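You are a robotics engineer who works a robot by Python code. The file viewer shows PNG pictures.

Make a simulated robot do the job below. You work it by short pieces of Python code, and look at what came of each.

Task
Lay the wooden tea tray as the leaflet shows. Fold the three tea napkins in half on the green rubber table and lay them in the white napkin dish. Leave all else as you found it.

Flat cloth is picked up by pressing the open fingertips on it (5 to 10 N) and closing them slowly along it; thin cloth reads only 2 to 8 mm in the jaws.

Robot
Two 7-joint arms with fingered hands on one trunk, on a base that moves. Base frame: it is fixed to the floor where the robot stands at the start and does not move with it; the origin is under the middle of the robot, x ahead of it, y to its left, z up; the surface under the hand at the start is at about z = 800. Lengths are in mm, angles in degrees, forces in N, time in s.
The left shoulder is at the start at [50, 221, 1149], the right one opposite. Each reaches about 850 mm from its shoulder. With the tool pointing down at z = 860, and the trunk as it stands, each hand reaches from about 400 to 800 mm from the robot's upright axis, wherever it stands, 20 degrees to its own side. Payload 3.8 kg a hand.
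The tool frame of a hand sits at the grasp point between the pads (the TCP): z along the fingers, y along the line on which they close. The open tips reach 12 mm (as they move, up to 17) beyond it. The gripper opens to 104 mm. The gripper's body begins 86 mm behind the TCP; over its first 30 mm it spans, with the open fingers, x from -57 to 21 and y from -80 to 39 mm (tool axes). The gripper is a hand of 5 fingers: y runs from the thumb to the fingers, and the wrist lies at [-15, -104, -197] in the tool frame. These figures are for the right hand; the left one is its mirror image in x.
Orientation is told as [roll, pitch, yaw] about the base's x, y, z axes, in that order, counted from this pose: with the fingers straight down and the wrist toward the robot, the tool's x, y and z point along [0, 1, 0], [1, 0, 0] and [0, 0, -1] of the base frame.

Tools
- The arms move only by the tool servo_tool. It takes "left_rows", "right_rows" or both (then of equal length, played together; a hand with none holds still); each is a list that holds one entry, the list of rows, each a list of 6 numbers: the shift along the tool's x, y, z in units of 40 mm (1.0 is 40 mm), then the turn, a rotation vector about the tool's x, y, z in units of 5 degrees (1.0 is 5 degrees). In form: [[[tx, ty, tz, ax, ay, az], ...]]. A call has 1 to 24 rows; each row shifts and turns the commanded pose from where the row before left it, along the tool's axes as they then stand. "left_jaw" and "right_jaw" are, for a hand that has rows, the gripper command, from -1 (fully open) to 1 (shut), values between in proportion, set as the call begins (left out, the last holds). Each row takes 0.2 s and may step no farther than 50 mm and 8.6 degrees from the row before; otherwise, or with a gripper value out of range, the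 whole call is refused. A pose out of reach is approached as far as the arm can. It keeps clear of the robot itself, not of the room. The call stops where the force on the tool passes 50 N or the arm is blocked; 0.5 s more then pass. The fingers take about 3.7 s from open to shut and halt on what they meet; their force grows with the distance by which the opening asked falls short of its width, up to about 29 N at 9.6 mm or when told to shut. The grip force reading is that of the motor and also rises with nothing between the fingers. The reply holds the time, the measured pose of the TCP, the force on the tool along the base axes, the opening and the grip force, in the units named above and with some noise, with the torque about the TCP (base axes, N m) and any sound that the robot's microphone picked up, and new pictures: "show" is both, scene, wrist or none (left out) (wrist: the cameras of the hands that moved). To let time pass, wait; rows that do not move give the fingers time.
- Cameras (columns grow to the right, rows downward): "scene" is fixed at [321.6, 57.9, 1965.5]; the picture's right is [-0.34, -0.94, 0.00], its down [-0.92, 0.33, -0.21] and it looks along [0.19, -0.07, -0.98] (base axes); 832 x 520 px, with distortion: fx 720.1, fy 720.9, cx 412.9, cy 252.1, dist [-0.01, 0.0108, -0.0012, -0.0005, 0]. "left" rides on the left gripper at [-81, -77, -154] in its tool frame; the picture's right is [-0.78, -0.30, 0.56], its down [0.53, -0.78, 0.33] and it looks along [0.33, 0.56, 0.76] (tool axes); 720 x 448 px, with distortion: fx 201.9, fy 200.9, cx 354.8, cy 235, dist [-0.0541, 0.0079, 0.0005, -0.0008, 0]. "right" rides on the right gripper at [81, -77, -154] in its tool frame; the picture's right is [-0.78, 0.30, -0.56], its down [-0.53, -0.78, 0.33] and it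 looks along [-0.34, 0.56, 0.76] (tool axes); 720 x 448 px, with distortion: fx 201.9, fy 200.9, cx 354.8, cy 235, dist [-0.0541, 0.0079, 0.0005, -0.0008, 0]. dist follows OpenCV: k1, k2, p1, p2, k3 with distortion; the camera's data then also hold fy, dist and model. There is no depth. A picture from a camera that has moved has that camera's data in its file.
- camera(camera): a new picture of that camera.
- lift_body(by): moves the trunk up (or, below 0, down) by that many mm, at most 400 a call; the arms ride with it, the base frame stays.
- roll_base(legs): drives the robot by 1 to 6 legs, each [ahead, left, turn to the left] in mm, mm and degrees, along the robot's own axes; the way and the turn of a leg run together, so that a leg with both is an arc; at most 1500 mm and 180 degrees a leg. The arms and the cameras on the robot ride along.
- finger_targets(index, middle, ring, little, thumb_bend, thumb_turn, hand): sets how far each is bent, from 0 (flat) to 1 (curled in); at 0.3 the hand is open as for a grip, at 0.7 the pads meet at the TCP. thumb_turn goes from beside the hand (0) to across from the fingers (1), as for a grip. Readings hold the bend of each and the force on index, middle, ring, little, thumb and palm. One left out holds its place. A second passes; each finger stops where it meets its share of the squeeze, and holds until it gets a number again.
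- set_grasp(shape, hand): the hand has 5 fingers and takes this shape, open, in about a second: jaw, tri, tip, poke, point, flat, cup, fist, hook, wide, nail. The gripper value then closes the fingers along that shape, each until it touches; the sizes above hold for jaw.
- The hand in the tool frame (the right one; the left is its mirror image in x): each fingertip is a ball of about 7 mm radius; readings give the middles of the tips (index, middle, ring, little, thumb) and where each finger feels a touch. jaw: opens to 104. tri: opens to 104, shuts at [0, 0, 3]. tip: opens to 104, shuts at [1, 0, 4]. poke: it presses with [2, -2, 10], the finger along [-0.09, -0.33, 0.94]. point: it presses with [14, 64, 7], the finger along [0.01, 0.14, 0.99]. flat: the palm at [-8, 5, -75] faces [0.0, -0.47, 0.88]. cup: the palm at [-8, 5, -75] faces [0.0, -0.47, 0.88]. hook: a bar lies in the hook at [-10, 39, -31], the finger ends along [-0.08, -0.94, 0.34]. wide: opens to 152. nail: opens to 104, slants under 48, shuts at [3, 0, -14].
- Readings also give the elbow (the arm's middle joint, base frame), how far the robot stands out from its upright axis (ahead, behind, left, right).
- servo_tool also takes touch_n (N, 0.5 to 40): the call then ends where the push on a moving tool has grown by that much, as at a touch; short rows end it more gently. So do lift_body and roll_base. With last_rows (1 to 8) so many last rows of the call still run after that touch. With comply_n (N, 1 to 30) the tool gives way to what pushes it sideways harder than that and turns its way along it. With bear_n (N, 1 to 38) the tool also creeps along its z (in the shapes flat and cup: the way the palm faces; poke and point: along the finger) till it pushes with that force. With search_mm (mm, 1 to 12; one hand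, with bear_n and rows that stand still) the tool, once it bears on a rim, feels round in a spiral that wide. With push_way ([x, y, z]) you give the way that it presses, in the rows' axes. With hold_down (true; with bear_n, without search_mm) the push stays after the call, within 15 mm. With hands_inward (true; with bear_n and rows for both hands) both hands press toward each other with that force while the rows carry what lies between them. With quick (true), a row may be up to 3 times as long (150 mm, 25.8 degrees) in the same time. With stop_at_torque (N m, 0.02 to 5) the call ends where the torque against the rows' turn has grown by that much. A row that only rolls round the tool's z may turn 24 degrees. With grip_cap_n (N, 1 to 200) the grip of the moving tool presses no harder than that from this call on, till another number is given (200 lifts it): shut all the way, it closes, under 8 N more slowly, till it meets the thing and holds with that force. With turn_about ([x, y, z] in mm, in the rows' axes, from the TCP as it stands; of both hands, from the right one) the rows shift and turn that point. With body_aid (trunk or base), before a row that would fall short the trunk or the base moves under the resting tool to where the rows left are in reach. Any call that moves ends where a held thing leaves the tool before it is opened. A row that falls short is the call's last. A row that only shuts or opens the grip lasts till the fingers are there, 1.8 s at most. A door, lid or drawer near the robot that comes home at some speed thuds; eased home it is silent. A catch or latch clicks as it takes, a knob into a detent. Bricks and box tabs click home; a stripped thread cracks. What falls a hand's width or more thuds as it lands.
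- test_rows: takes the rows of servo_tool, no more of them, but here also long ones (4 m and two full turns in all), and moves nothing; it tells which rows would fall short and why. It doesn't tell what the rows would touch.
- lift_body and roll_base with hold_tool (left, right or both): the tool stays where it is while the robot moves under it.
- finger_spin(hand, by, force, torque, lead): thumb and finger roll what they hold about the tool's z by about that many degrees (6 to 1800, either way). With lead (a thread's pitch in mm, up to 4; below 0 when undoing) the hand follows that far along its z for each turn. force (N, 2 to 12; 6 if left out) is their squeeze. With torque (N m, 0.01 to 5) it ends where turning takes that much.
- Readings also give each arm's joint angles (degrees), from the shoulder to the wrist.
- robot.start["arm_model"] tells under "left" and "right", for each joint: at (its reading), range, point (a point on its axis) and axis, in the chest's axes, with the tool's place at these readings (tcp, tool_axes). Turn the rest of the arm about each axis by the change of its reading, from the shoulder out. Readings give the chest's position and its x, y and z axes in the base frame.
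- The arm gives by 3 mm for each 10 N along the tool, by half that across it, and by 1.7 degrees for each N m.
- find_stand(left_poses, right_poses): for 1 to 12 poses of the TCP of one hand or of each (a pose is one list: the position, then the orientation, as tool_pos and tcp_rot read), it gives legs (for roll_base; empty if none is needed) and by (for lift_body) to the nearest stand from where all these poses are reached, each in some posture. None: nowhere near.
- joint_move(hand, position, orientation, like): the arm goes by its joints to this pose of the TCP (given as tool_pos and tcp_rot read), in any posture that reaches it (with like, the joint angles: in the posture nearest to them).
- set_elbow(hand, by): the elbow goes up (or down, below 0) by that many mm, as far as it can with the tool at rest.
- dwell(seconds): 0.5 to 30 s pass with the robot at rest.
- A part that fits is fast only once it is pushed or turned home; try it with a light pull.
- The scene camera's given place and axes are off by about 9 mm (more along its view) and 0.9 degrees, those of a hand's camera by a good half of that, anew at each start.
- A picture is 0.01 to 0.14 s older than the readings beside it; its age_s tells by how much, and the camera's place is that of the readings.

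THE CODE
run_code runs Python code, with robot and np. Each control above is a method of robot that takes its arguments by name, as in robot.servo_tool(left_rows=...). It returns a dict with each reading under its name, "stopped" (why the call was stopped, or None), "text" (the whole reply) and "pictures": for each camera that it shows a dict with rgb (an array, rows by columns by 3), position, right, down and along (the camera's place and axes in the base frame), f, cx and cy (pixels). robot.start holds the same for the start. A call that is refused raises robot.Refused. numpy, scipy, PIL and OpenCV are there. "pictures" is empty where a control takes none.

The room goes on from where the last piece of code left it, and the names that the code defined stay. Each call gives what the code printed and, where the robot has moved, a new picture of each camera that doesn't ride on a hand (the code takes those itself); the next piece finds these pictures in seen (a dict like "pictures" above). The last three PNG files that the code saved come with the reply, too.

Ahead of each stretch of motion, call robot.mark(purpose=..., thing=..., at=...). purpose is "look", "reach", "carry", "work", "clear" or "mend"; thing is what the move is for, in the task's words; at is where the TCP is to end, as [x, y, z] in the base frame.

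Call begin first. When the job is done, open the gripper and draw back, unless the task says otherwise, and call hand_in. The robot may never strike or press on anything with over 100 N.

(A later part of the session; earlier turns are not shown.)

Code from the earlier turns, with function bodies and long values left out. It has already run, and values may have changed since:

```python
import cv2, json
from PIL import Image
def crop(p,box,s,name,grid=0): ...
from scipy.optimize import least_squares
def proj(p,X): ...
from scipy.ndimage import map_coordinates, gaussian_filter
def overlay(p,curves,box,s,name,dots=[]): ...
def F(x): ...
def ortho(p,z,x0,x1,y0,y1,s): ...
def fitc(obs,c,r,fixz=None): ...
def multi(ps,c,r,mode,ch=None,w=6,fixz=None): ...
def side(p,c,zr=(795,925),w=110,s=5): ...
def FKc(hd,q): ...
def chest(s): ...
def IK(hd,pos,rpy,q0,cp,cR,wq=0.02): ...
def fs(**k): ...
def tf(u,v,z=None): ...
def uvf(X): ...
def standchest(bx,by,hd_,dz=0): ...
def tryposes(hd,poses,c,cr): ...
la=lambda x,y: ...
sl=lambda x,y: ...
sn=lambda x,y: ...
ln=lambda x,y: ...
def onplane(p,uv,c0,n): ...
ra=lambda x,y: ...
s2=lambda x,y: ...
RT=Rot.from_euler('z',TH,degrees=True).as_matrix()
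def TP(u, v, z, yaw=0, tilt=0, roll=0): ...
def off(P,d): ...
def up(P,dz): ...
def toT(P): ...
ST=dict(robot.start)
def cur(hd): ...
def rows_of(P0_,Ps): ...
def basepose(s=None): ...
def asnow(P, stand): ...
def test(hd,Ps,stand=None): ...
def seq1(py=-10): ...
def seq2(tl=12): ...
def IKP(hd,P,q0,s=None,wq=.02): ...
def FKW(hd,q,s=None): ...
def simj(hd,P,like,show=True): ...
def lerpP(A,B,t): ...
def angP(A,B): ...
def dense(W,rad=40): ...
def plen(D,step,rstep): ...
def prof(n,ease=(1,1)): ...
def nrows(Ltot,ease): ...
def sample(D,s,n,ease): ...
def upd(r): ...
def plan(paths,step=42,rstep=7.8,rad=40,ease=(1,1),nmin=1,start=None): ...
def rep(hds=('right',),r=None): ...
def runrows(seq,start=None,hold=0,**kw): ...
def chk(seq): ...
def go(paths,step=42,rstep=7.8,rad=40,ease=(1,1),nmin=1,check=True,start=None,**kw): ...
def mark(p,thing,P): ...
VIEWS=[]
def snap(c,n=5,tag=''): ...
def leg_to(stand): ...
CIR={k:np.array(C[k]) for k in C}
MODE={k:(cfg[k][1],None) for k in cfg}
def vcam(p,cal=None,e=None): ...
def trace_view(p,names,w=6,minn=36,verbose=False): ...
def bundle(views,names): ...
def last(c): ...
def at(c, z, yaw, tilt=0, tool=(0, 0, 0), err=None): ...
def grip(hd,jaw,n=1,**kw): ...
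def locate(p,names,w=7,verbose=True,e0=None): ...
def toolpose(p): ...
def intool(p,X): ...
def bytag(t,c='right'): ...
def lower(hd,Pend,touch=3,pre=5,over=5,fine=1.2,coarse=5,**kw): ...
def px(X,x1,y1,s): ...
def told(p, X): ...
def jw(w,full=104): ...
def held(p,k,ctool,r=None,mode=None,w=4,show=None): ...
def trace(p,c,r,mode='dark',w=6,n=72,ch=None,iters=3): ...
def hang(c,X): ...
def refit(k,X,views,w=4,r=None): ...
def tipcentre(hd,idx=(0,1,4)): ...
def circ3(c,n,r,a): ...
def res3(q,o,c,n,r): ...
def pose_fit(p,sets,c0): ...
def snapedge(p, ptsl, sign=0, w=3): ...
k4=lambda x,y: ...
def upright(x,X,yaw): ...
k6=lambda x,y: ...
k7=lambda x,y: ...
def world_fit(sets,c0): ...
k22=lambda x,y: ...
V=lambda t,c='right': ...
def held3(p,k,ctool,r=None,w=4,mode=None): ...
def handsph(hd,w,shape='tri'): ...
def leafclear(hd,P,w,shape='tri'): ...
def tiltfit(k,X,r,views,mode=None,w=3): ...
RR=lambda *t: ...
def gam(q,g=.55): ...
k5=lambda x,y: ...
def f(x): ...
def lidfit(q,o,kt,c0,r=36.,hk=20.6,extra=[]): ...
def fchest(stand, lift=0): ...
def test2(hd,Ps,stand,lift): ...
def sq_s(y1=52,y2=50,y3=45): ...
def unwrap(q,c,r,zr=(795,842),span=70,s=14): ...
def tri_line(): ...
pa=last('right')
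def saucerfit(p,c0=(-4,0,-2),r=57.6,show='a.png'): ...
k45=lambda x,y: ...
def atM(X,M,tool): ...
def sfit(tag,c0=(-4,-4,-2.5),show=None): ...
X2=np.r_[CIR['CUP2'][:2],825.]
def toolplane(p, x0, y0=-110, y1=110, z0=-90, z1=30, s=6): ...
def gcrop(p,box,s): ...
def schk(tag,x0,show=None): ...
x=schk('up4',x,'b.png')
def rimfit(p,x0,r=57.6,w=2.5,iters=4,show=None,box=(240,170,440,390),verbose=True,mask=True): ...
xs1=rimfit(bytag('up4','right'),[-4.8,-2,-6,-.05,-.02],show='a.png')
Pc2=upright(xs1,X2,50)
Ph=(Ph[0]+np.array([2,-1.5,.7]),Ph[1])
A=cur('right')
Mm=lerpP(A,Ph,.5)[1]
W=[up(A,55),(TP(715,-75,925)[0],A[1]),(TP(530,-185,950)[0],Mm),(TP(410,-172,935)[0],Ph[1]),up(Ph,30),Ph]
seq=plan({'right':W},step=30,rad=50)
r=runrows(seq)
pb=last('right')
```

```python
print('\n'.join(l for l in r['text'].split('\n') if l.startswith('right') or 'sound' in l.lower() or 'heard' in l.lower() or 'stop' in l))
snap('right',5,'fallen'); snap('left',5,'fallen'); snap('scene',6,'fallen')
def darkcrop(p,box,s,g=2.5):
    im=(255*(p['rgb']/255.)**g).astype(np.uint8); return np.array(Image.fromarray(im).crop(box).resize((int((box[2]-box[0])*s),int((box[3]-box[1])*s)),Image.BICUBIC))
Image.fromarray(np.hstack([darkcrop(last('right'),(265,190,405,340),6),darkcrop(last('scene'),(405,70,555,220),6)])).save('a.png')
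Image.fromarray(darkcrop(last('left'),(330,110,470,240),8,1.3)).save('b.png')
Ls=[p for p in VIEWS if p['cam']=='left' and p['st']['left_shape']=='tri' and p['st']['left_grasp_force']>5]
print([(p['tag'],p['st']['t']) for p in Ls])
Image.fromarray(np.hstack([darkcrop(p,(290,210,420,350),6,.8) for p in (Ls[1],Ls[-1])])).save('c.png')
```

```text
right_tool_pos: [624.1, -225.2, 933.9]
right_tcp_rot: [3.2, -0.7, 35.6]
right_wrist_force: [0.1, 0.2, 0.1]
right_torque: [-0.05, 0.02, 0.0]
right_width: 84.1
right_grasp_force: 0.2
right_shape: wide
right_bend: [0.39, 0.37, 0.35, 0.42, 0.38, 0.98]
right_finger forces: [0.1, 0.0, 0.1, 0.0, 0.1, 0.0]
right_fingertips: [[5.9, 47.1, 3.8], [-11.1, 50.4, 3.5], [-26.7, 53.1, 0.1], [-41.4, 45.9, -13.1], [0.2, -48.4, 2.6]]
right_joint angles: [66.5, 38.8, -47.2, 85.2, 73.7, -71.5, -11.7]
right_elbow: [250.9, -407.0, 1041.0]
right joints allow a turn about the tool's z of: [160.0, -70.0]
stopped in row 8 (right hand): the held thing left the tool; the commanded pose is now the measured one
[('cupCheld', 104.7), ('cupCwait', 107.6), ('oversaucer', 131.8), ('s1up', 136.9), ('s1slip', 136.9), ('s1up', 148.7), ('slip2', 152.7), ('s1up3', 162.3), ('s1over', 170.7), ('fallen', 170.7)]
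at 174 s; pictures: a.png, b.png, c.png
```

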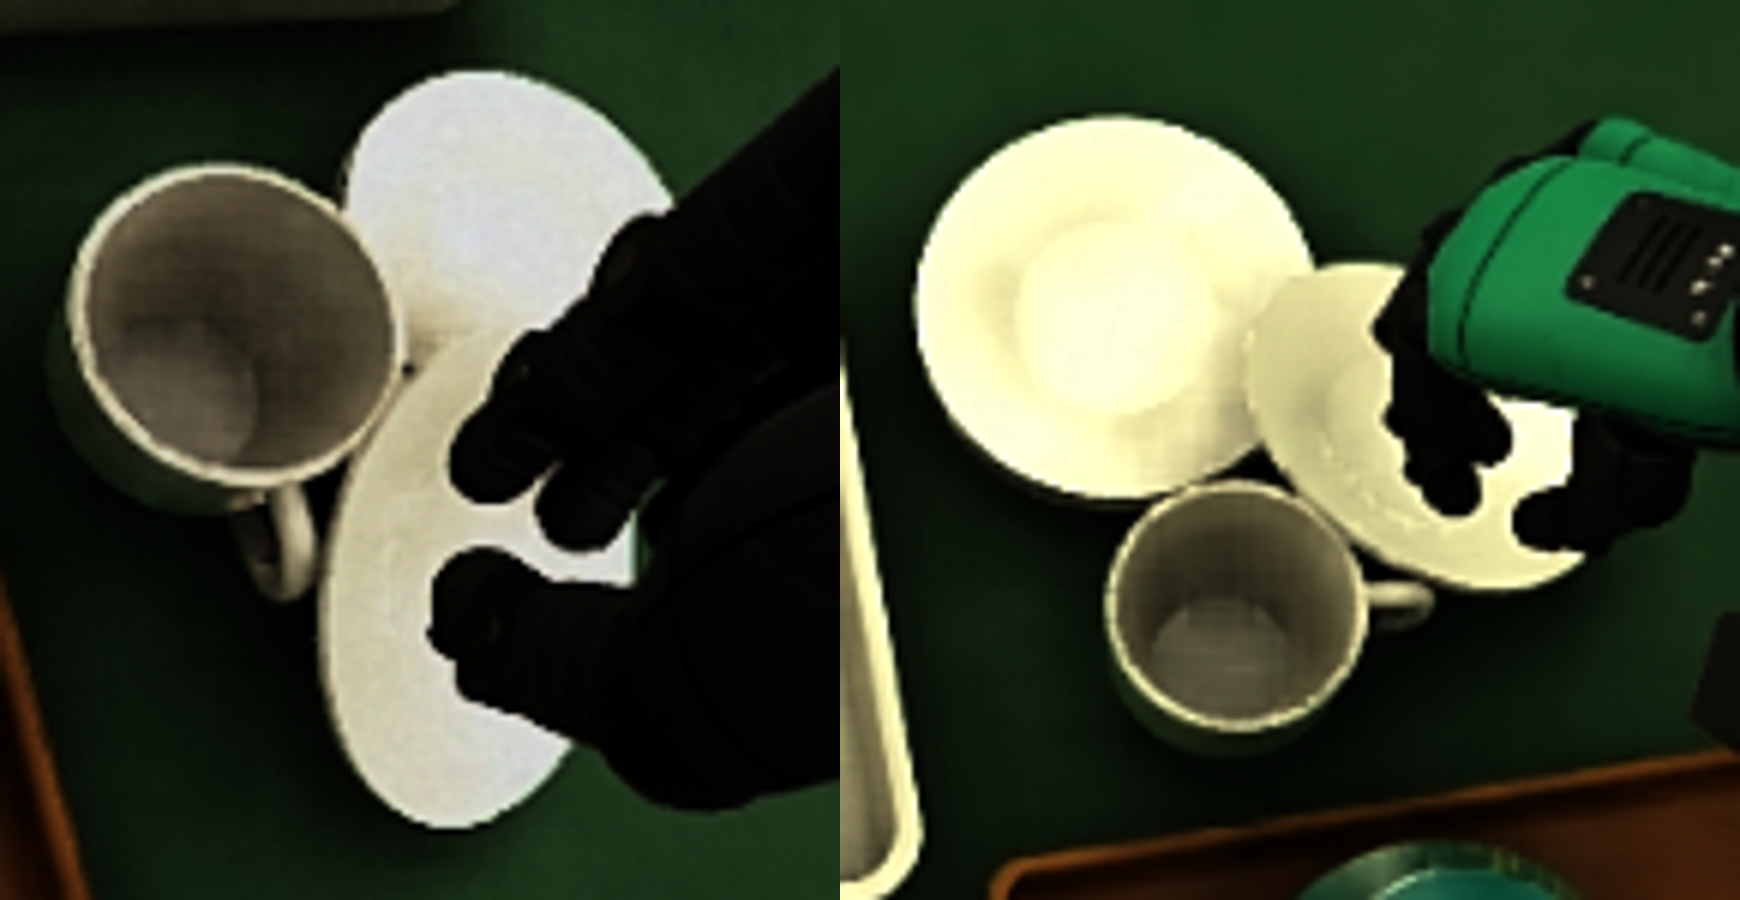

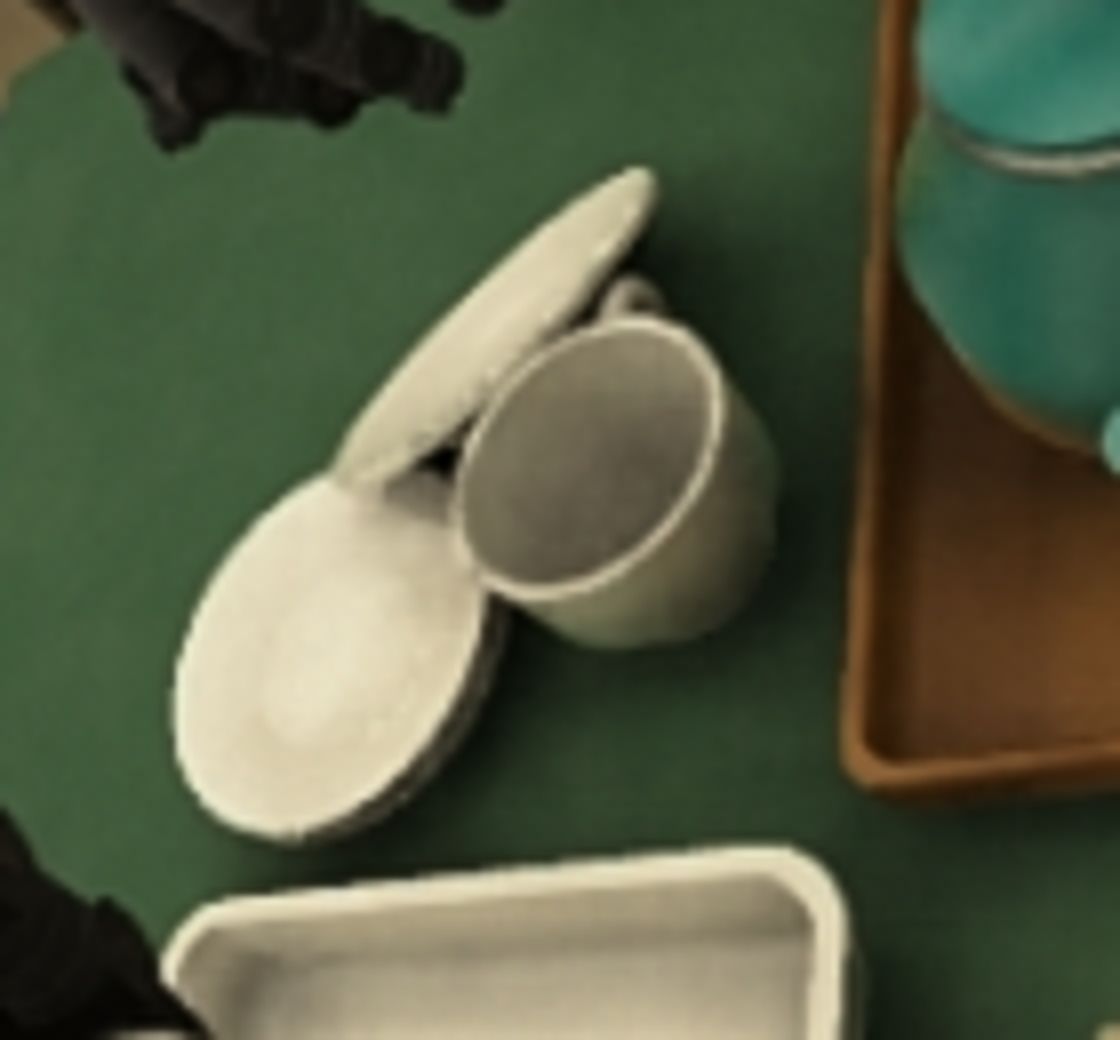

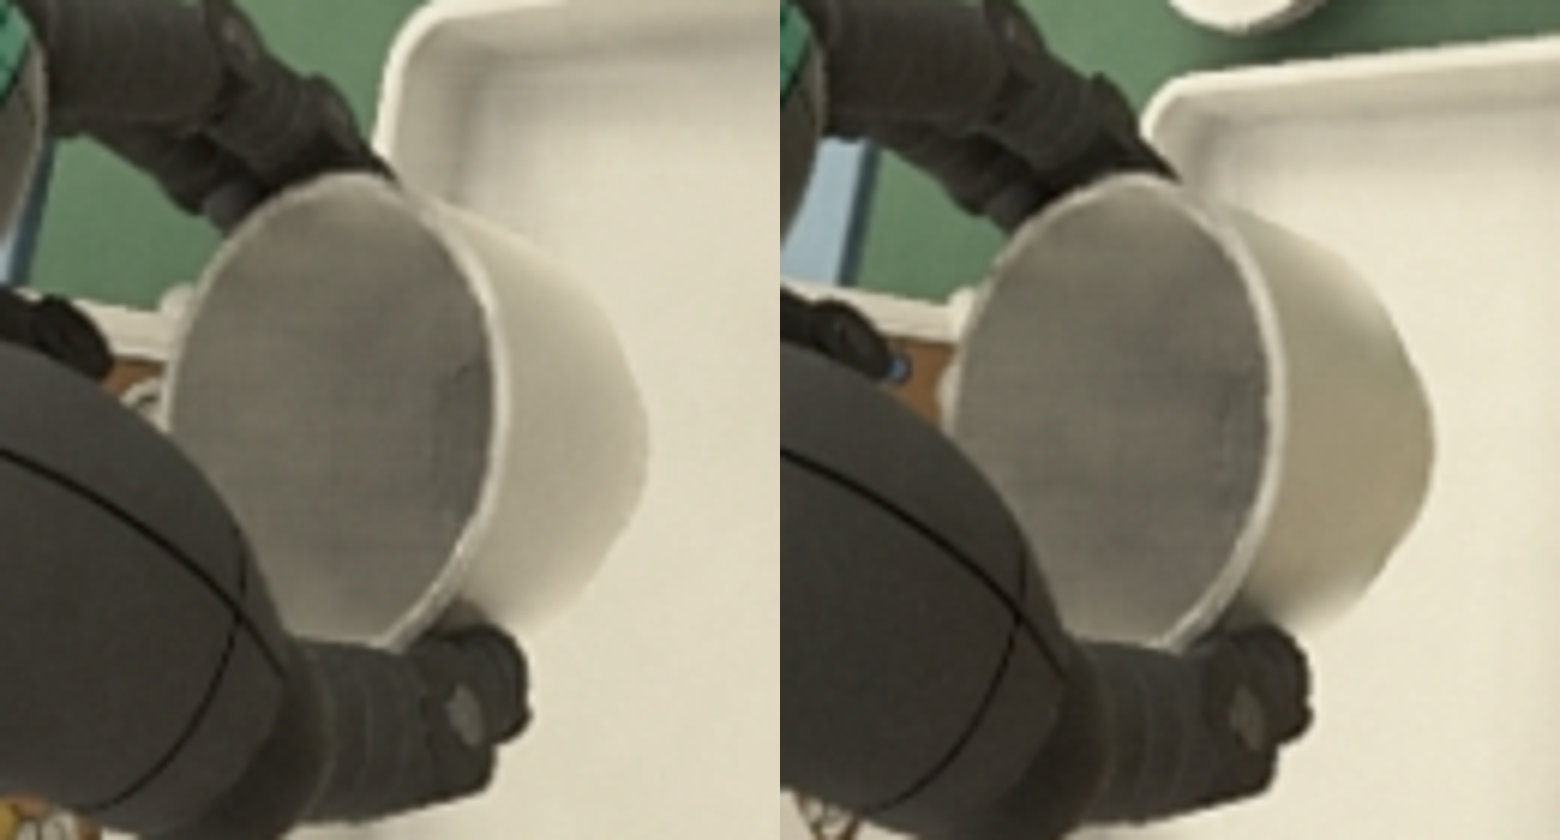

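```python
def tp2(p,x0,y0,y1,z0,z1,s=4):
    im=toolplane(p,x0,y0,y1,z0,z1,s); cv2.putText(im,p['tag']+' '+p['st']['right_shape'],(30,30),0,.55,(0,0,255),2); return im
RV=[p for p in VIEWS if p['cam']=='right']; g=lambda t,i=-1:[p for p in RV if p['tag']==t][i]
L=[g('oversaucer'),g('at4'),g('ctx0'),g('held4'),g('up4'),g('ctx1'),g('s1slip'),g('s1over',0),g('potheld1'),g('start'),g('oversugar'),g('atsugar'),g('overmilk'),g('sugarheld')]
for p in L: print(p['tag'],p['st']['right_fingertips'][4],p['st']['right_fingertips'][0])
T_=[tp2(p,9.,-100,-20,-70,10,4) for p in L]; T_+=[T_[0]*0]
Image.fromarray(np.vstack([np.hstack(T_[i*5:i*5+5]) for i in range(3)])).save('a.png')
T_=[tp2(p,13.,20,100,-70,10,4) for p in L]; T_+=[T_[0]*0]
Image.fromarray(np.vstack([np.hstack(T_[i*5:i*5+5]) for i in range(3)])).save('b.png')
```

```text
oversaucer [-1.4, -83.0, -14.2] [5.3, 80.9, -12.7]
at4 [-0.1, -72.2, -6.4] [6.6, 72.5, -6.2]
ctx0 [0.2, -63.7, -0.7] [6.9, 58.9, 2.7]
held4 [0.0, -62.2, -0.2] [6.3, 62.8, 1.7]
up4 [-1.4, -61.7, 0.9] [8.1, 61.2, 2.2]
ctx1 [0.5, -58.9, 1.8] [5.9, 50.8, 4.4]
s1slip [0.4, -46.0, 5.3] [6.2, 46.2, 5.3]
s1over [0.2, -48.4, 2.6] [5.9, 47.1, 3.8]
potheld1 [-0.9, -62.3, 1.4] [7.3, 63.9, 0.2]
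start [0.5, -59.5, 1.6] [6.0, 58.1, 3.0]
oversugar [0.8, -60.1, 1.0] [9.2, 58.4, 2.4]
atsugar [1.0, -51.5, 3.2] [9.2, 51.6, 4.3]
overmilk [-0.3, -45.7, 2.6] [9.2, 46.3, 3.6]
sugarheld [-0.1, -39.1, 3.2] [8.8, 39.1, 4.5]
at 174 s; pictures: a.png, b.png
```

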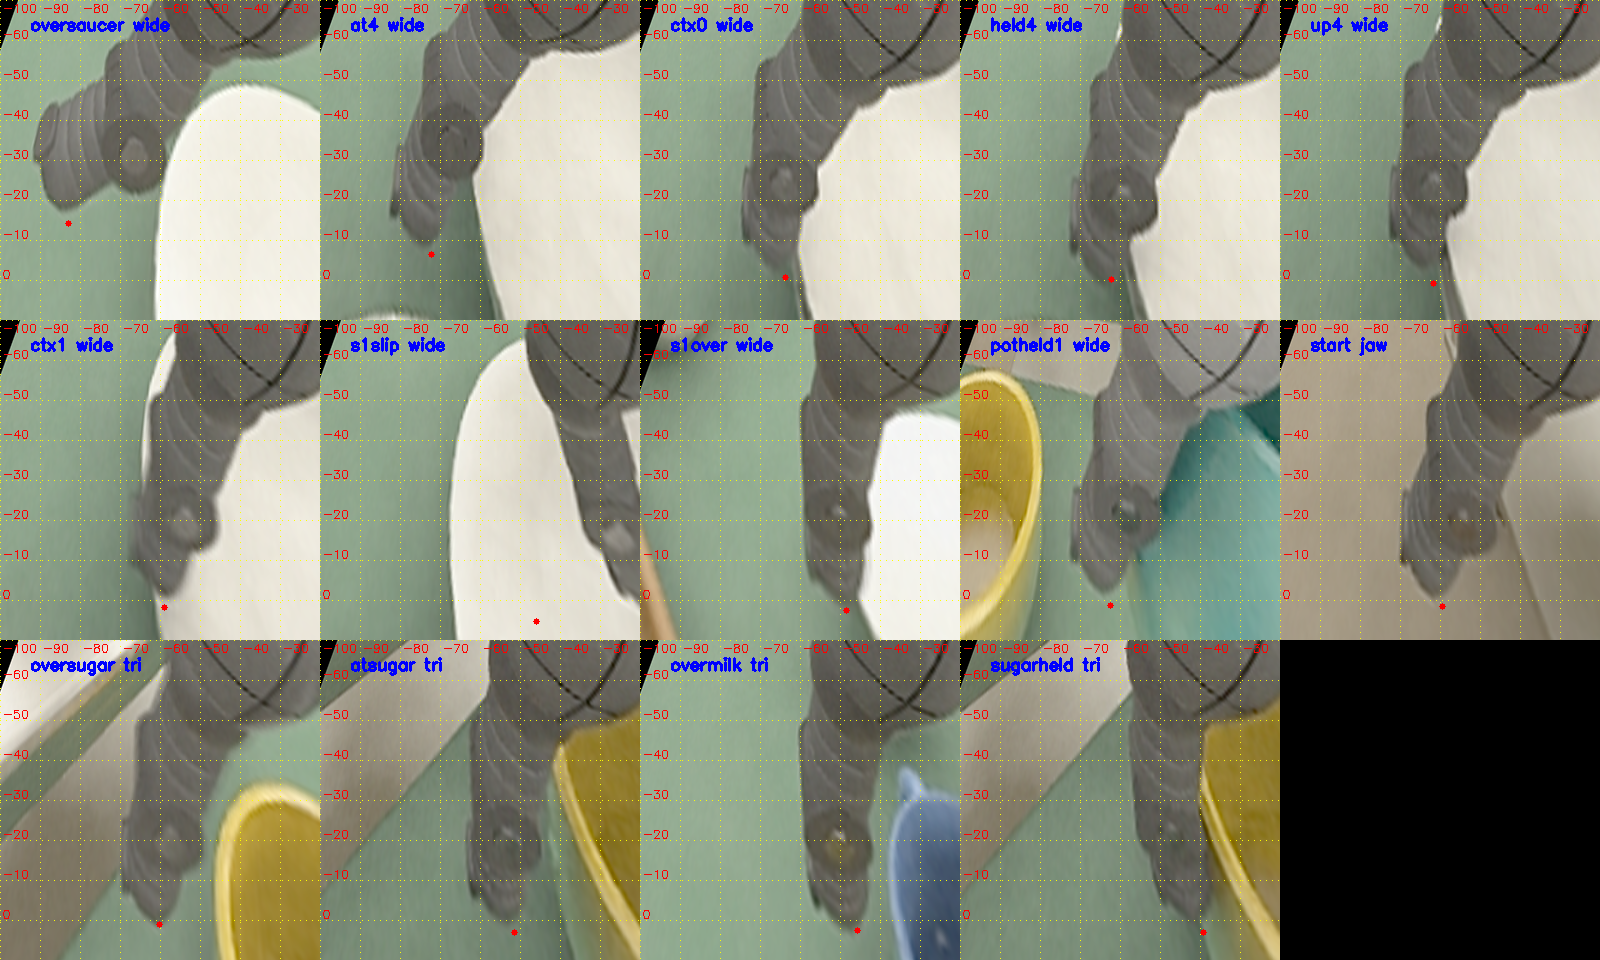

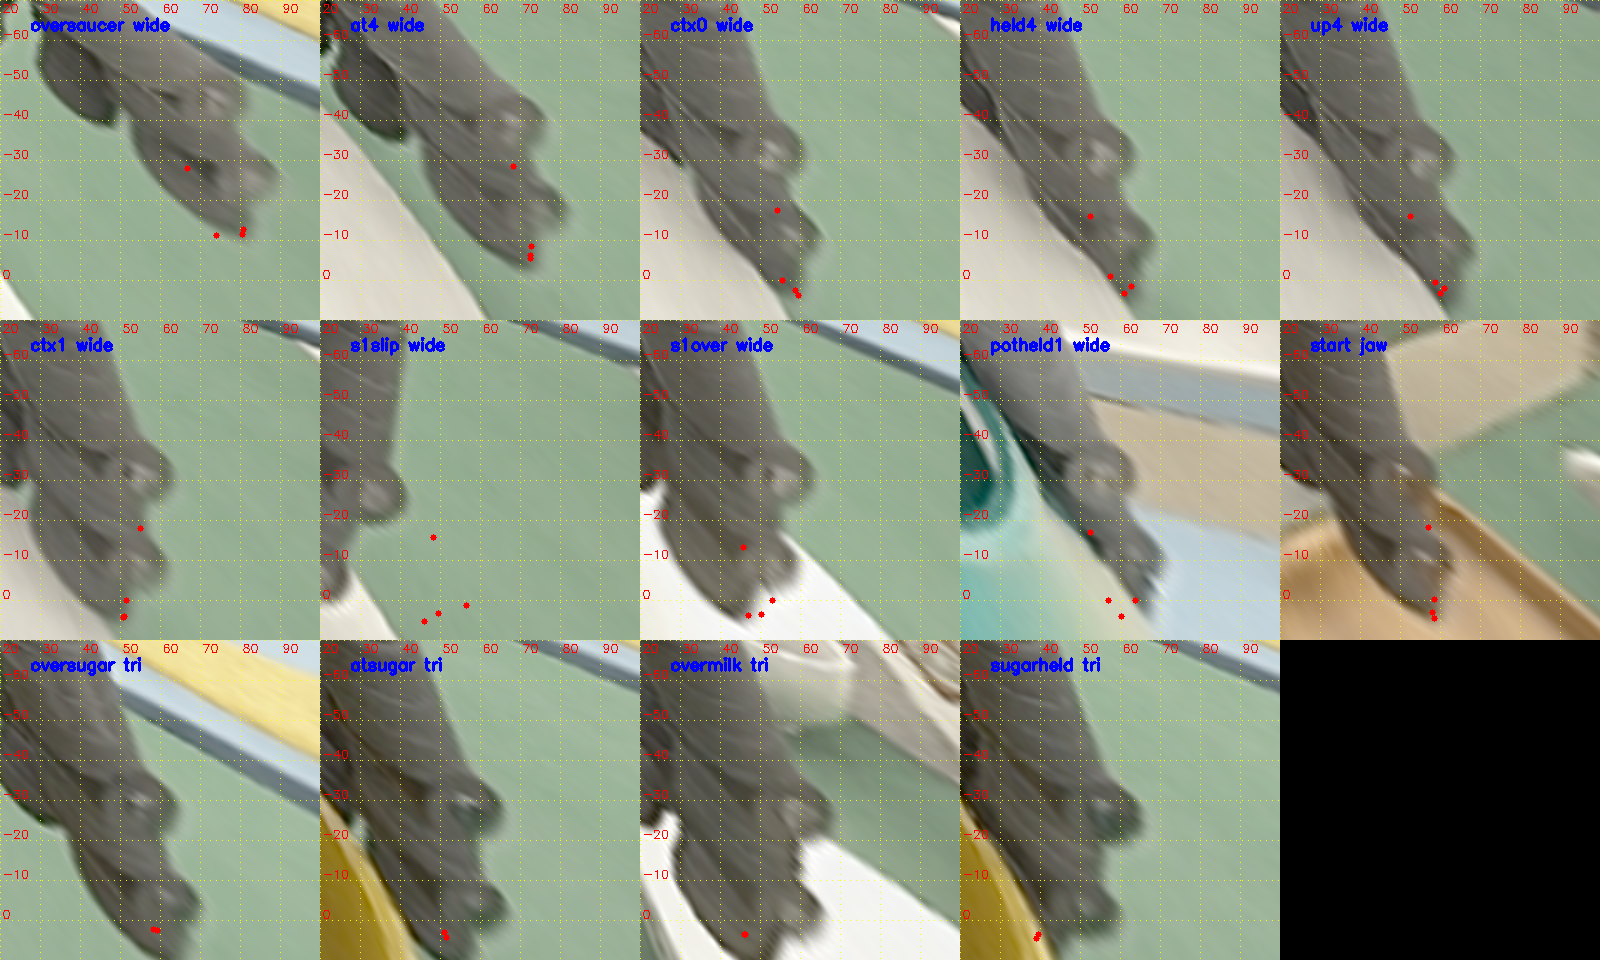

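```python
pf=bytag('s1over','right'); pl=last('left'); ps=last('scene'); pf2=last('right'); pf2['err']=pf['err']=np.array([-1.3,2.8,-1.,0,0,0])
locate(pl,['CUP1','CUP2','CUP3','milk','cupA'],e0=[2.3,-2,2,0,0,0])
def px(box,s,pts): return np.array([[box[0]+a/s-.5,box[1]+b/s-.5] for a,b in pts])
oR=px((265,190),6,[(455,338),(420,368),(385,415),(357,470),(338,530),(329,590),(329,650),(337,710),(360,775),(400,817),(450,828),(500,815),(545,777),(634,540)])
oS=px((405,70),6,[(a-840,b) for a,b in [(1315,269),(1350,262),(1390,266),(1275,288),(1250,325),(1245,365),(1255,415),(1285,470),(1330,520),(1390,562),(1450,585),(1500,591),(1550,581),(1580,558)]])
oL=px((330,110),8,[(640,167),(590,190),(540,227),(480,280),(420,345),(370,408),(337,465)])
def f(x):
    n=[x[3],x[4],1.]; n=np.array(n)/np.linalg.norm(n)
    return np.r_[res3(vcam(pf2),oR,x[:3],n,57.6),res3(vcam(ps),oS,x[:3],n,57.6),res3(vcam(pl),oL,x[:3],n,57.6)*.7]
S=least_squares(f,np.r_[RT@np.array([715,-110,838.]),(RT@np.array([.5,-.5,0]))[:2]],x_scale=[1,1,1,.02,.02],loss='soft_l1',f_scale=.5); xf=S.x
nF=np.r_[xf[3:5],1]; nF/=np.linalg.norm(nF); cF=xf[:3]; nT=RT.T@nF
print('centre',RT.T@cF,'tilt',np.degrees(np.arccos(nF[2])),'dip dir',np.degrees(np.arctan2(nT[1],nT[0])),'rms',S.fun.std())
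C=circ3(cF,nF,57.6,np.linspace(0,6.28,120)); print('low',(C@RT)[C[:,2].argmin()],'high',(C@RT)[C[:,2].argmax()])
MODE['st']=('fall',None)
for p in (ps,pf2,pl):
    o,c1,r1=trace(vcam(p),np.array([737,-171,825.]),57.6,'fall',w=6,n=120); print(p['cam'],len(o),RT.T@c1,r1)
    o,c1,r1=trace(vcam(p),CIR['cupA'][:3],CIR['cupA'][3],MODE['cupA'][0],w=5,ch=MODE['cupA'][1]); print('  cupA',len(o),RT.T@c1,r1)
overlay(vcam(ps),[C],(405,70,555,220),6,'a.png'); overlay(vcam(pl),[C],(330,110,470,240),7,'b.png'); overlay(vcam(pf),[C],(265,190,405,340),6,'c.png')
```

```text
err [2.09, -4.06, 3.53, 0.04, -0.03, 0.11] {'CUP1': (72, 0.14), 'CUP2': (72, 0.14), 'milk': (37, 0.55), 'cupA': (59, 0.3)}
centre [ 704.4 -117.3  833.4] tilt 29.01650045393777 dip dir -55.88655345967473 rms 0.40233898019995423
low [ 732.  -159.4  805.5] high [675.6 -75.9 861.4]
scene 109 [756.2 -36.3 825. ] 57.8430461864128
  cupA 66 [652.9 -49.5 856.6] 33.84249639711022
right 74 [755.6 -37.7 825. ] 57.758776640709144
  cupA 58 [653.  -50.5 856.6] 34.164145695860874
left 101 [757.  -37.2 825. ] 57.92869578482155
  cupA 59 [653.3 -50.  856.6] 34.050527763606745
at 174 s; pictures: a.png, b.png, c.png
```

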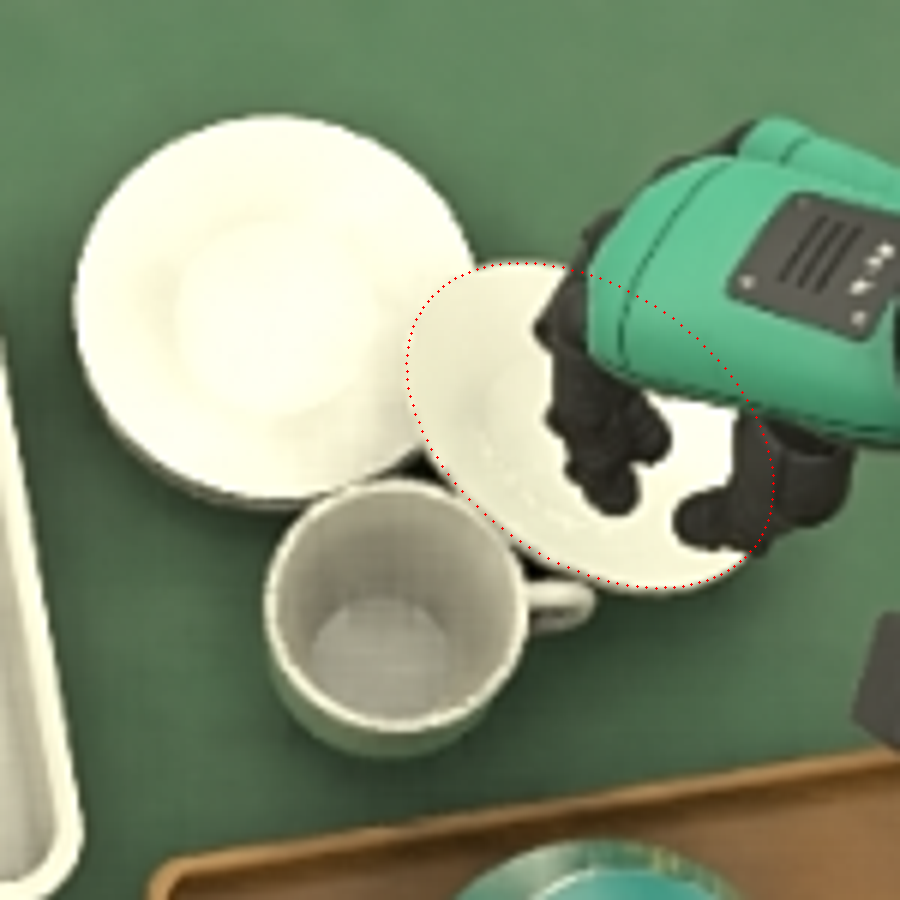

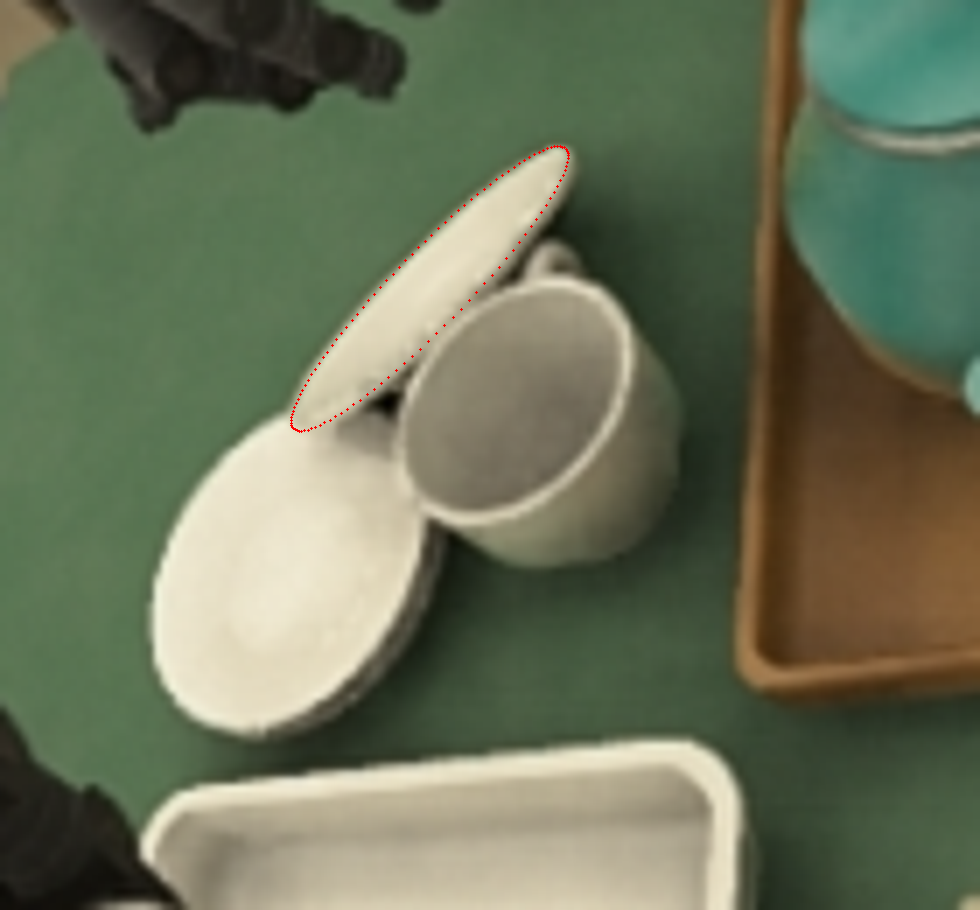

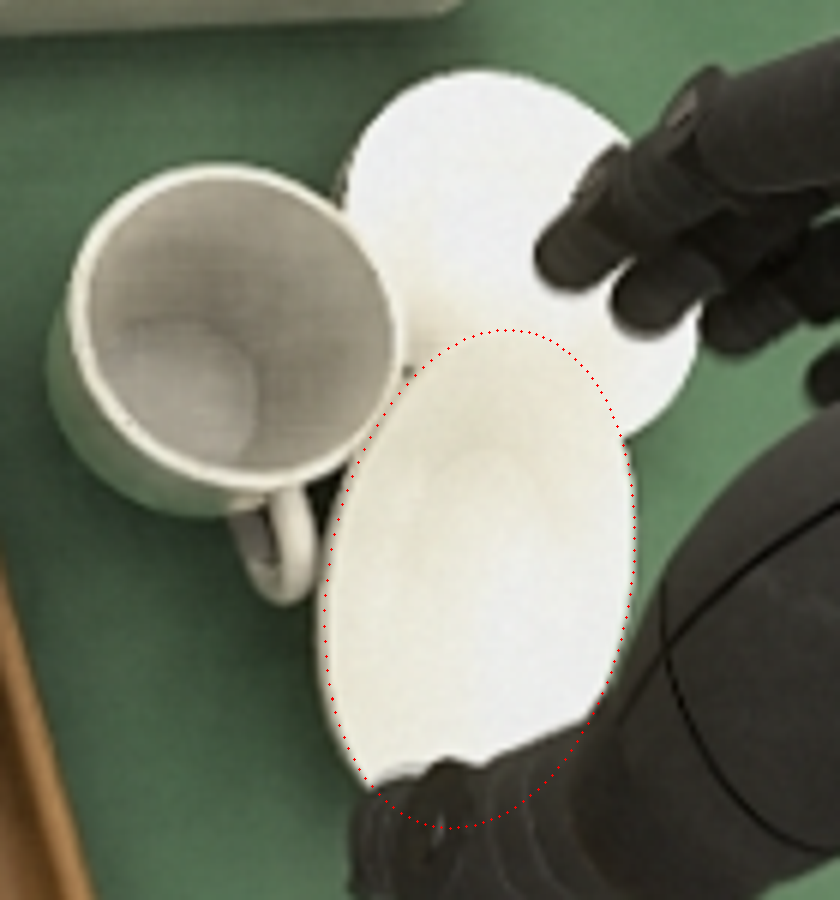

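```python
def grip_pose(c,n,az,x):
    nt=np.array([x[3],x[4],1.]); nt/=np.linalg.norm(nt); yt=np.array([0,1.,0]); yt-=nt*(yt@nt); yt/=np.linalg.norm(yt); At=np.c_[np.cross(yt,nt),yt,nt]
    d=RT@np.array([np.cos(np.radians(az)),np.sin(np.radians(az)),0]); z=-np.array(n,float)/np.linalg.norm(n); d[2]=-(d[:2]@z[:2])/z[2]; d/=np.linalg.norm(d); Aw=np.c_[np.cross(d,z),d,z]
    M=Aw@At.T; return (np.array(c,float)-M@np.array(x[:3],float),M)
xg=np.array([-2.2,10,-11.5,0,.078]); eF=np.array([-1,4,-1.2])
def toolT(P,X): return RT.T@(P[0]+P[1]@np.array(X,float))
for az in (45,55,62,70):
    P=grip_pose(cF,nF,az,xg); Pt=(P[0]-eF,P[1])
    wr=toolT(P,[-15,-104,-197])
    print(az,toT(Pt),'wrist',wr,'d',round(np.linalg.norm(wr-[106,-193,1149])),test('right',[(Pt[0]+nF*35,Pt[1]),Pt]).split('\n')[0][:200])
    print('   ',[np.round(toolT(P,X)).tolist() for X in ([6,77,-9],[-11,77,-8.5],[-28,77,-11],[-44,71,-30],[0,-59,2],[81,-77,-154])])
for k,az in (('CUP1',52),('CUP2',50),('CUP3',45),('CUP2',55),('CUP3',55)):
    P=grip_pose(np.r_[CIR[k][:2],825],[0,0,1],az,xg); print(k,az,toT(P),test('right',[up(P,100),P]).split('\n')[0][:200])
```

```text
45 [ 694.1 -123.1  825.2   47.1    2.1   28.3] wrist [ 695.8 -272.4  986.5] d 617 right hand would fall short: row 1 (row 1: the arm is stretched; short by 4.0 mm and 1.0 degrees; another posture of the arm reaches the last pose; with body_aid the robot looks for a place from which
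    [[744.0, -63.0, 838.0], [755.0, -72.0, 829.0], [767.0, -83.0, 823.0], [779.0, -104.0, 832.0], [652.0, -162.0, 820.0], [637.0, -181.0, 995.0]]
55 [ 695.4 -124.5  824.1   57.     7.2   26.6] wrist [ 711.3 -280.5  978. ] d 635 right hand would fall short: row 1, 2 (row 1: the arm is stretched; short by 14.0 mm and 3.0 degrees; the last pose is in reach with the trunk moved by -150.0 mm; with body_aid the robot looks for a p
    [[733.0, -57.0, 843.0], [747.0, -64.0, 835.0], [761.0, -73.0, 830.0], [776.0, -91.0, 839.0], [661.0, -169.0, 814.0], [637.0, -201.0, 986.0]]
62 [ 696.4 -125.3  823.5   63.9   10.5   25. ] wrist [ 722.9 -284.1  972.7] d 648 right hand would fall short: row 1, 2 (row 1: the arm is stretched; short by 20.0 mm and 6.0 degrees; the last pose is in reach with the trunk moved by -150.0 mm; with body_aid the robot looks for a p
    [[726.0, -55.0, 847.0], [740.0, -60.0, 839.0], [755.0, -66.0, 834.0], [772.0, -83.0, 844.0], [669.0, -173.0, 810.0], [640.0, -214.0, 979.0]]
70 [ 697.7 -126.   822.7   71.8   13.9   22.6] wrist [ 736.5 -286.3  967.4] d 663 right hand would fall short: row 1, 2 (row 1: the arm is stretched; short by 27.0 mm and 9.0 degrees; the last pose is in reach with the trunk moved by -200.0 mm; with body_aid the robot looks for a p
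    [[717.0, -53.0, 850.0], [732.0, -56.0, 844.0], [748.0, -60.0, 839.0], [766.0, -76.0, 849.0], [678.0, -176.0, 806.0], [645.0, -228.0, 971.0]]
CUP1 52 [385.6 -56.  814.3  52.   -4.5   0. ] every row is in reach
CUP2 50 [ 385.3 -183.1  814.3   50.    -4.5    0. ] every row is in reach
CUP3 45 [ 384.7 -309.9  814.3   45.    -4.5    0. ] every row is in reach
CUP2 55 [ 386.  -183.8  814.3   55.    -4.5    0. ] every row is in reach
CUP3 55 [ 385.9 -311.4  814.3   55.    -4.5    0. ] every row is in reach
at 174 s; pictures: scene
```

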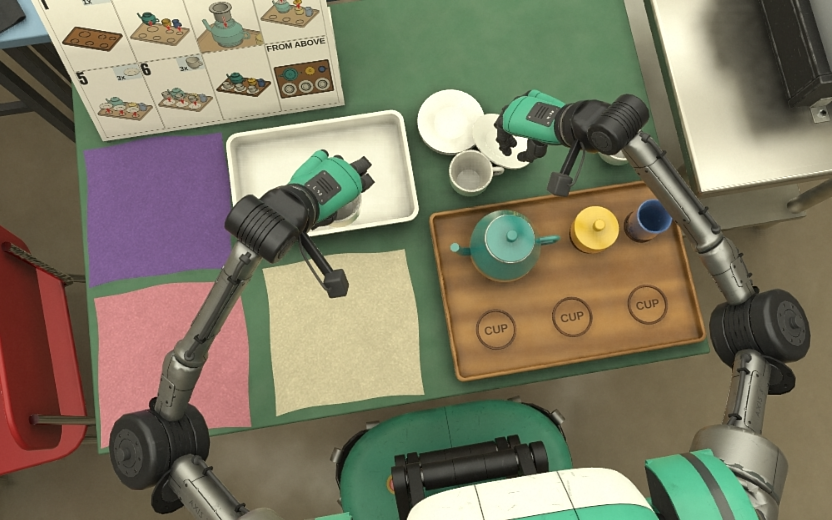

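```python
xg=np.array([-2.2,10,-11.5,.10,.078])
P=grip_pose(cF,nF,44,xg); Pgf=(P[0]-eF,P[1]); print(toT(Pgf))
print('   ',[np.round(toolT(P,X)).tolist() for X in ([6,77,-9],[-11,77,-8.5],[0,-59,2],[81,-77,-154])])
Phov=(Pgf[0]-Pgf[1][:,2]*28+np.array([-4,0,8.]),Pgf[1]); print(toT(Phov),np.linalg.norm(toolT(Phov,[-15,-104,-197])-[106,-193,1149]))
print('   ',[np.round(toolT(Phov,X)).tolist() for X in ([6,77,-9],[-11,77,-8.5],[-28,77,-11],[-28,60,0],[-28,20,3],[-43,40,-10],[0,-80,-12])])
print(test('right',[Phov,Pgf]))
mark('mend','saucer',Pgf)
r=go({'right':[Phov]},step=30,rstep=5,right_jaw=-0.9,nmin=7)
print(ST['right_fingertips'])
```

```text
[ 694.7 -123.6  824.6   46.1    1.5   22.7]
    [[745.0, -63.0, 836.0], [756.0, -74.0, 829.0], [652.0, -162.0, 820.0], [625.0, -168.0, 995.0]]
[ 698.1 -132.3  858.4   46.1    1.5   22.7] 598.6222812572368
    [[750.0, -76.0, 871.0], [761.0, -86.0, 864.0], [773.0, -98.0, 860.0], [758.0, -107.0, 849.0], [730.0, -135.0, 845.0], [757.0, -133.0, 852.0], [646.0, -193.0, 867.0]]
every row is in reach
right fingertips at the last pose, as now bent (base frame): [[663.0, -234.0, 822.0], [673.0, -246.0, 817.0], [687.0, -256.0, 815.0], [724.0, -253.0, 820.0], [649.0, -251.0, 822.0]]
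right T [ 698.8 -131.7  857.7   46.1    1.5   22.8] F [0.4 0.1 0.2] w 144.4 gf 0.1 ff [0.0, 0.0, 0.0, 0.0, 0.0, 0.1] q [71, 23, -42, 40, 88, -75, -38]
t 175.7 stopped: None {'left_touch': [[-7.9, 35.0, 3.2], [7.1, 36.8, 4.1], None, None, [-0.4, -33.0, 1.0]], "right joints allow a turn about the tool's z of": [120.0, -10.0]}
[[5.9, 78.6, -10.6], [-10.9, 78.9, -10.4], [-27.2, 79.5, -13.3], [-45.5, 75.2, -34.5], [-0.6, -80.6, -12.0]]
at 176 s; pictures: scene
```

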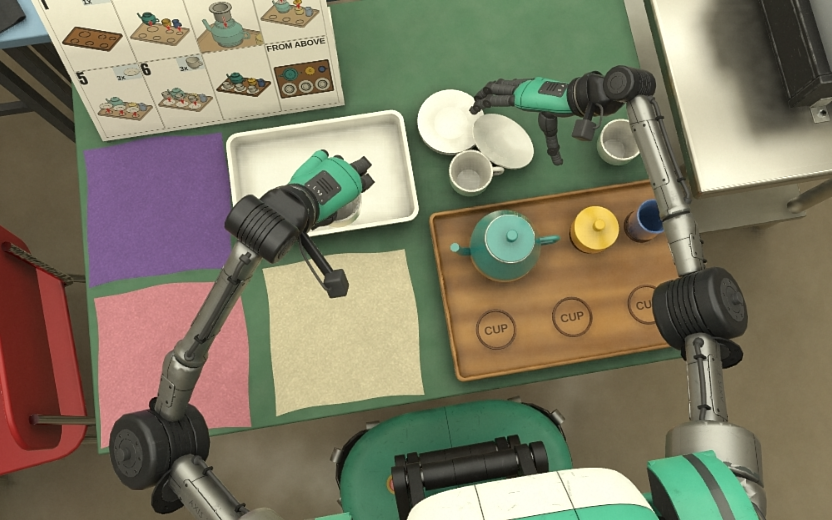

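```python
r=upd(robot.finger_targets(ring=1,little=1,thumb_bend=0.3,hand='right')); rep(['right'],r); print(ST['right_fingertips'],ST['right_bend'],ST['right_shape'])
snap('right',5,'claw'); pb=last('right'); locate(pb,['cupA'],e0=[-1,4,-1.2,0,0,0])
P_=toolpose(pb); nt=-(P_[1].T@nF); x0=np.r_[intool(pb,cF),nt[:2]/nt[2]]; print(x0)
x=rimfit(pb,x0,show='a.png',mask=False,box=(220,160,440,390))
Image.fromarray(np.hstack([tp2(pb,9.,-100,-20,-70,10,6),tp2(pb,13.,20,100,-70,10,6)])).save('b.png')
```

```text
right T [ 698.8 -131.7  857.9   46.1    1.5   22.8] F [0.3 0.1 0.3] w 125.5 gf 0.1 ff [0.0, 0.2, 0.1, 0.0, 0.1, 0.0] q [71, 23, -42, 40, 88, -75, -38]
t 177.0 stopped: None {'left_mean force': [0.12, 0.04, -1.18], 'left_touch': [[-7.5, 35.0, 4.0], [7.5, 36.8, 3.9], None, None, [-1.5, -32.6, 2.6]], 'right_mean force': [0.3, 0.06, 0.26]}
[[5.9, 78.6, -10.6], [-10.9, 78.9, -10.4], [-35.2, 67.0, -7.3], [-50.6, 62.1, -22.5], [-9.4, -60.3, 0.1]] [0.17, 0.18, 0.25, 0.22, 0.12, 1.0] fingers
err [-0.65, 2.89, -0.21, -0.01, 0.01, -0.0] {'cupA': (60, 0.15)}
[-6.5 12.5 23.9  0.1  0.1]
claw 87 tool [-6.5 11.3 21.3] [6.8 4.9] world [ 704.3 -118.9  835.8] lean(u,v) [ 16.1 -24. ] mad 0.14
at 177 s; pictures: scene, a.png, b.png
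```

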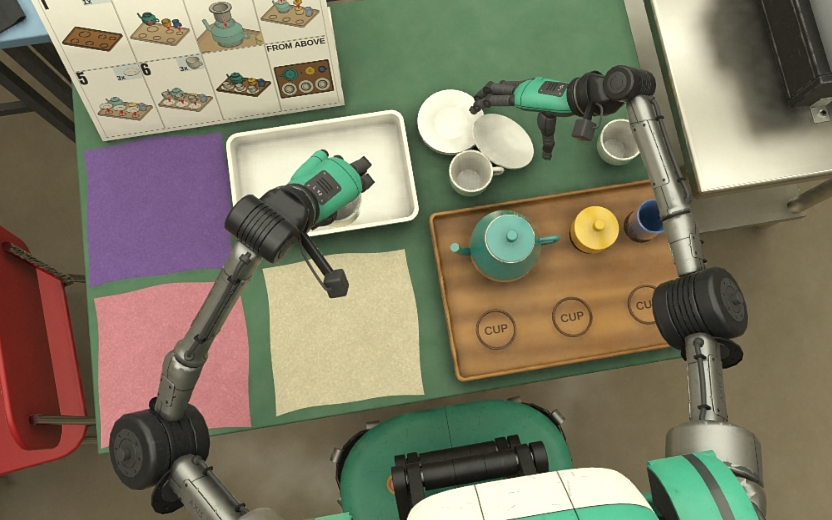

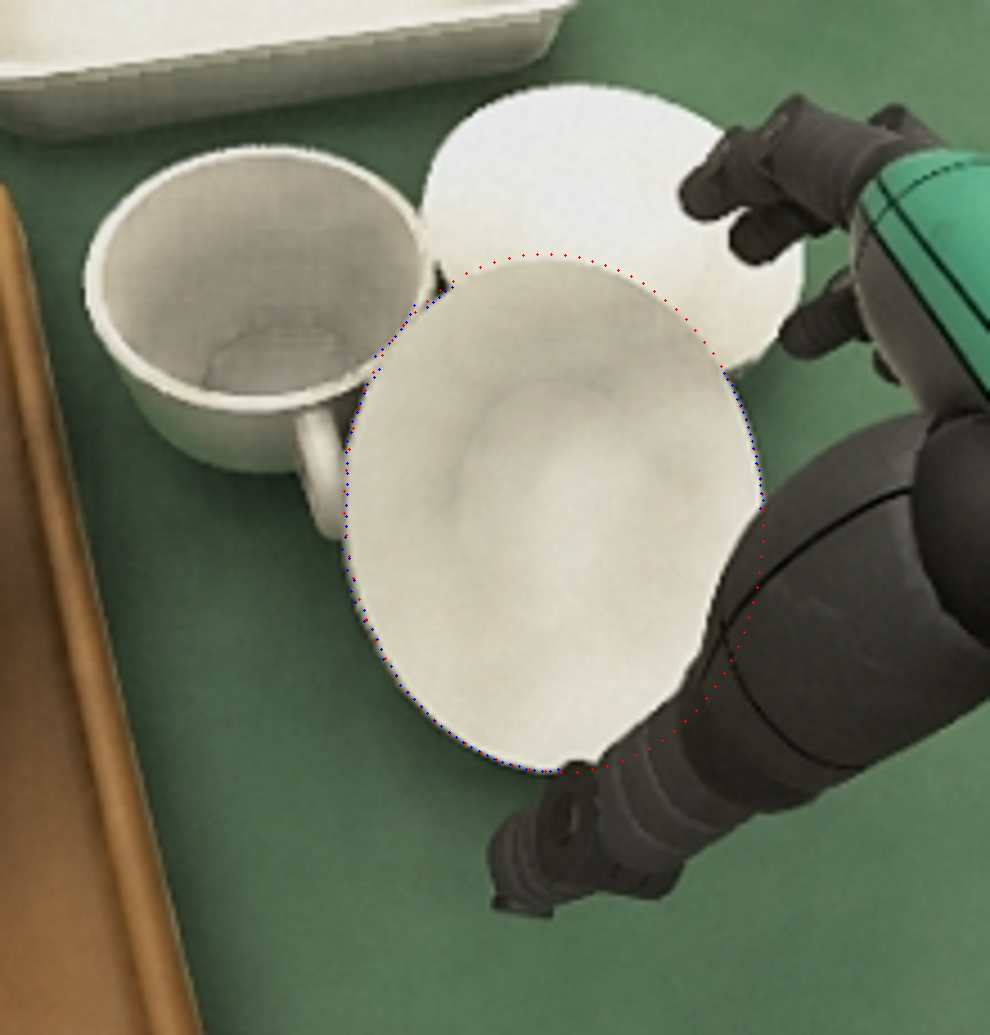

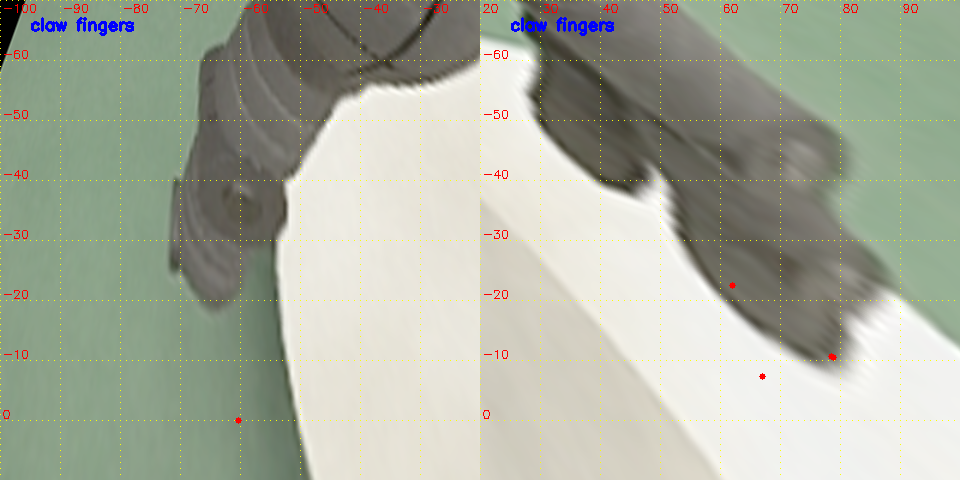

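```python
A=cur('right')
r=runrows({'right':[(A[0]+A[1]@np.array([-3.5,0,3.]),A[1])]},grip_cap_n=9)
print(ST['right_fingertips'],ST['right_bend'])
r=upd(robot.finger_targets(ring=1,little=1,thumb_bend=0.3,thumb_turn=0.96,hand='right')); rep(['right'],r); print(ST['right_fingertips'],ST['right_bend'],ST['right_shape'])
snap('right',5,'claw2'); pb=last('right'); crop(pb,(220,160,440,390),4.5,'a.png')
```

```text
right T [ 700.1 -133.2  853.6   46.1    1.5   22.8] F [0.4 0.1 0.2] w 122.1 gf 0.2 ff [0.1, 0.1, 0.0, 0.1, 0.0, 0.0] q [71, 22, -42, 38, 88, -75, -39]
t 177.8 stopped: None {'left_touch': [[-8.4, 35.1, 4.0], [6.9, 37.2, 3.8], None, None, [-1.0, -33.0, 2.2]], "right joints allow a turn about the tool's z of": [120.0, -10.0]}
[[5.9, 78.6, -10.6], [-10.9, 78.9, -10.4], [-34.0, 54.7, -2.8], [-52.7, 51.8, -16.2], [-17.6, -55.1, -0.2]] [0.17, 0.18, 0.34, 0.33, 0.32, 1.0]
right T [ 700.1 -133.1  853.7   46.1    1.5   22.8] F [0.4 0.2 0.2] w 122.1 gf 0.1 ff [0.0, 0.0, 0.0, 0.1, 0.0, 0.0] q [71, 22, -42, 38, 88, -75, -39]
t 179.1 stopped: None {'left_mean force': [0.11, 0.05, -1.14], 'left_touch': [[-7.7, 34.9, 4.4], [7.4, 36.8, 4.1], None, None, [-0.4, -33.2, 2.1]], 'right_mean force': [0.37, 0.14, 0.19]}
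[[5.9, 78.6, -10.6], [-10.9, 78.9, -10.4], [-31.2, 31.7, -1.4], [-50.0, 30.2, -8.6], [5.4, -57.3, 1.8]] [0.17, 0.18, 0.52, 0.51, 0.34, 0.96] fingers
at 179 s; pictures: scene, a.png
```

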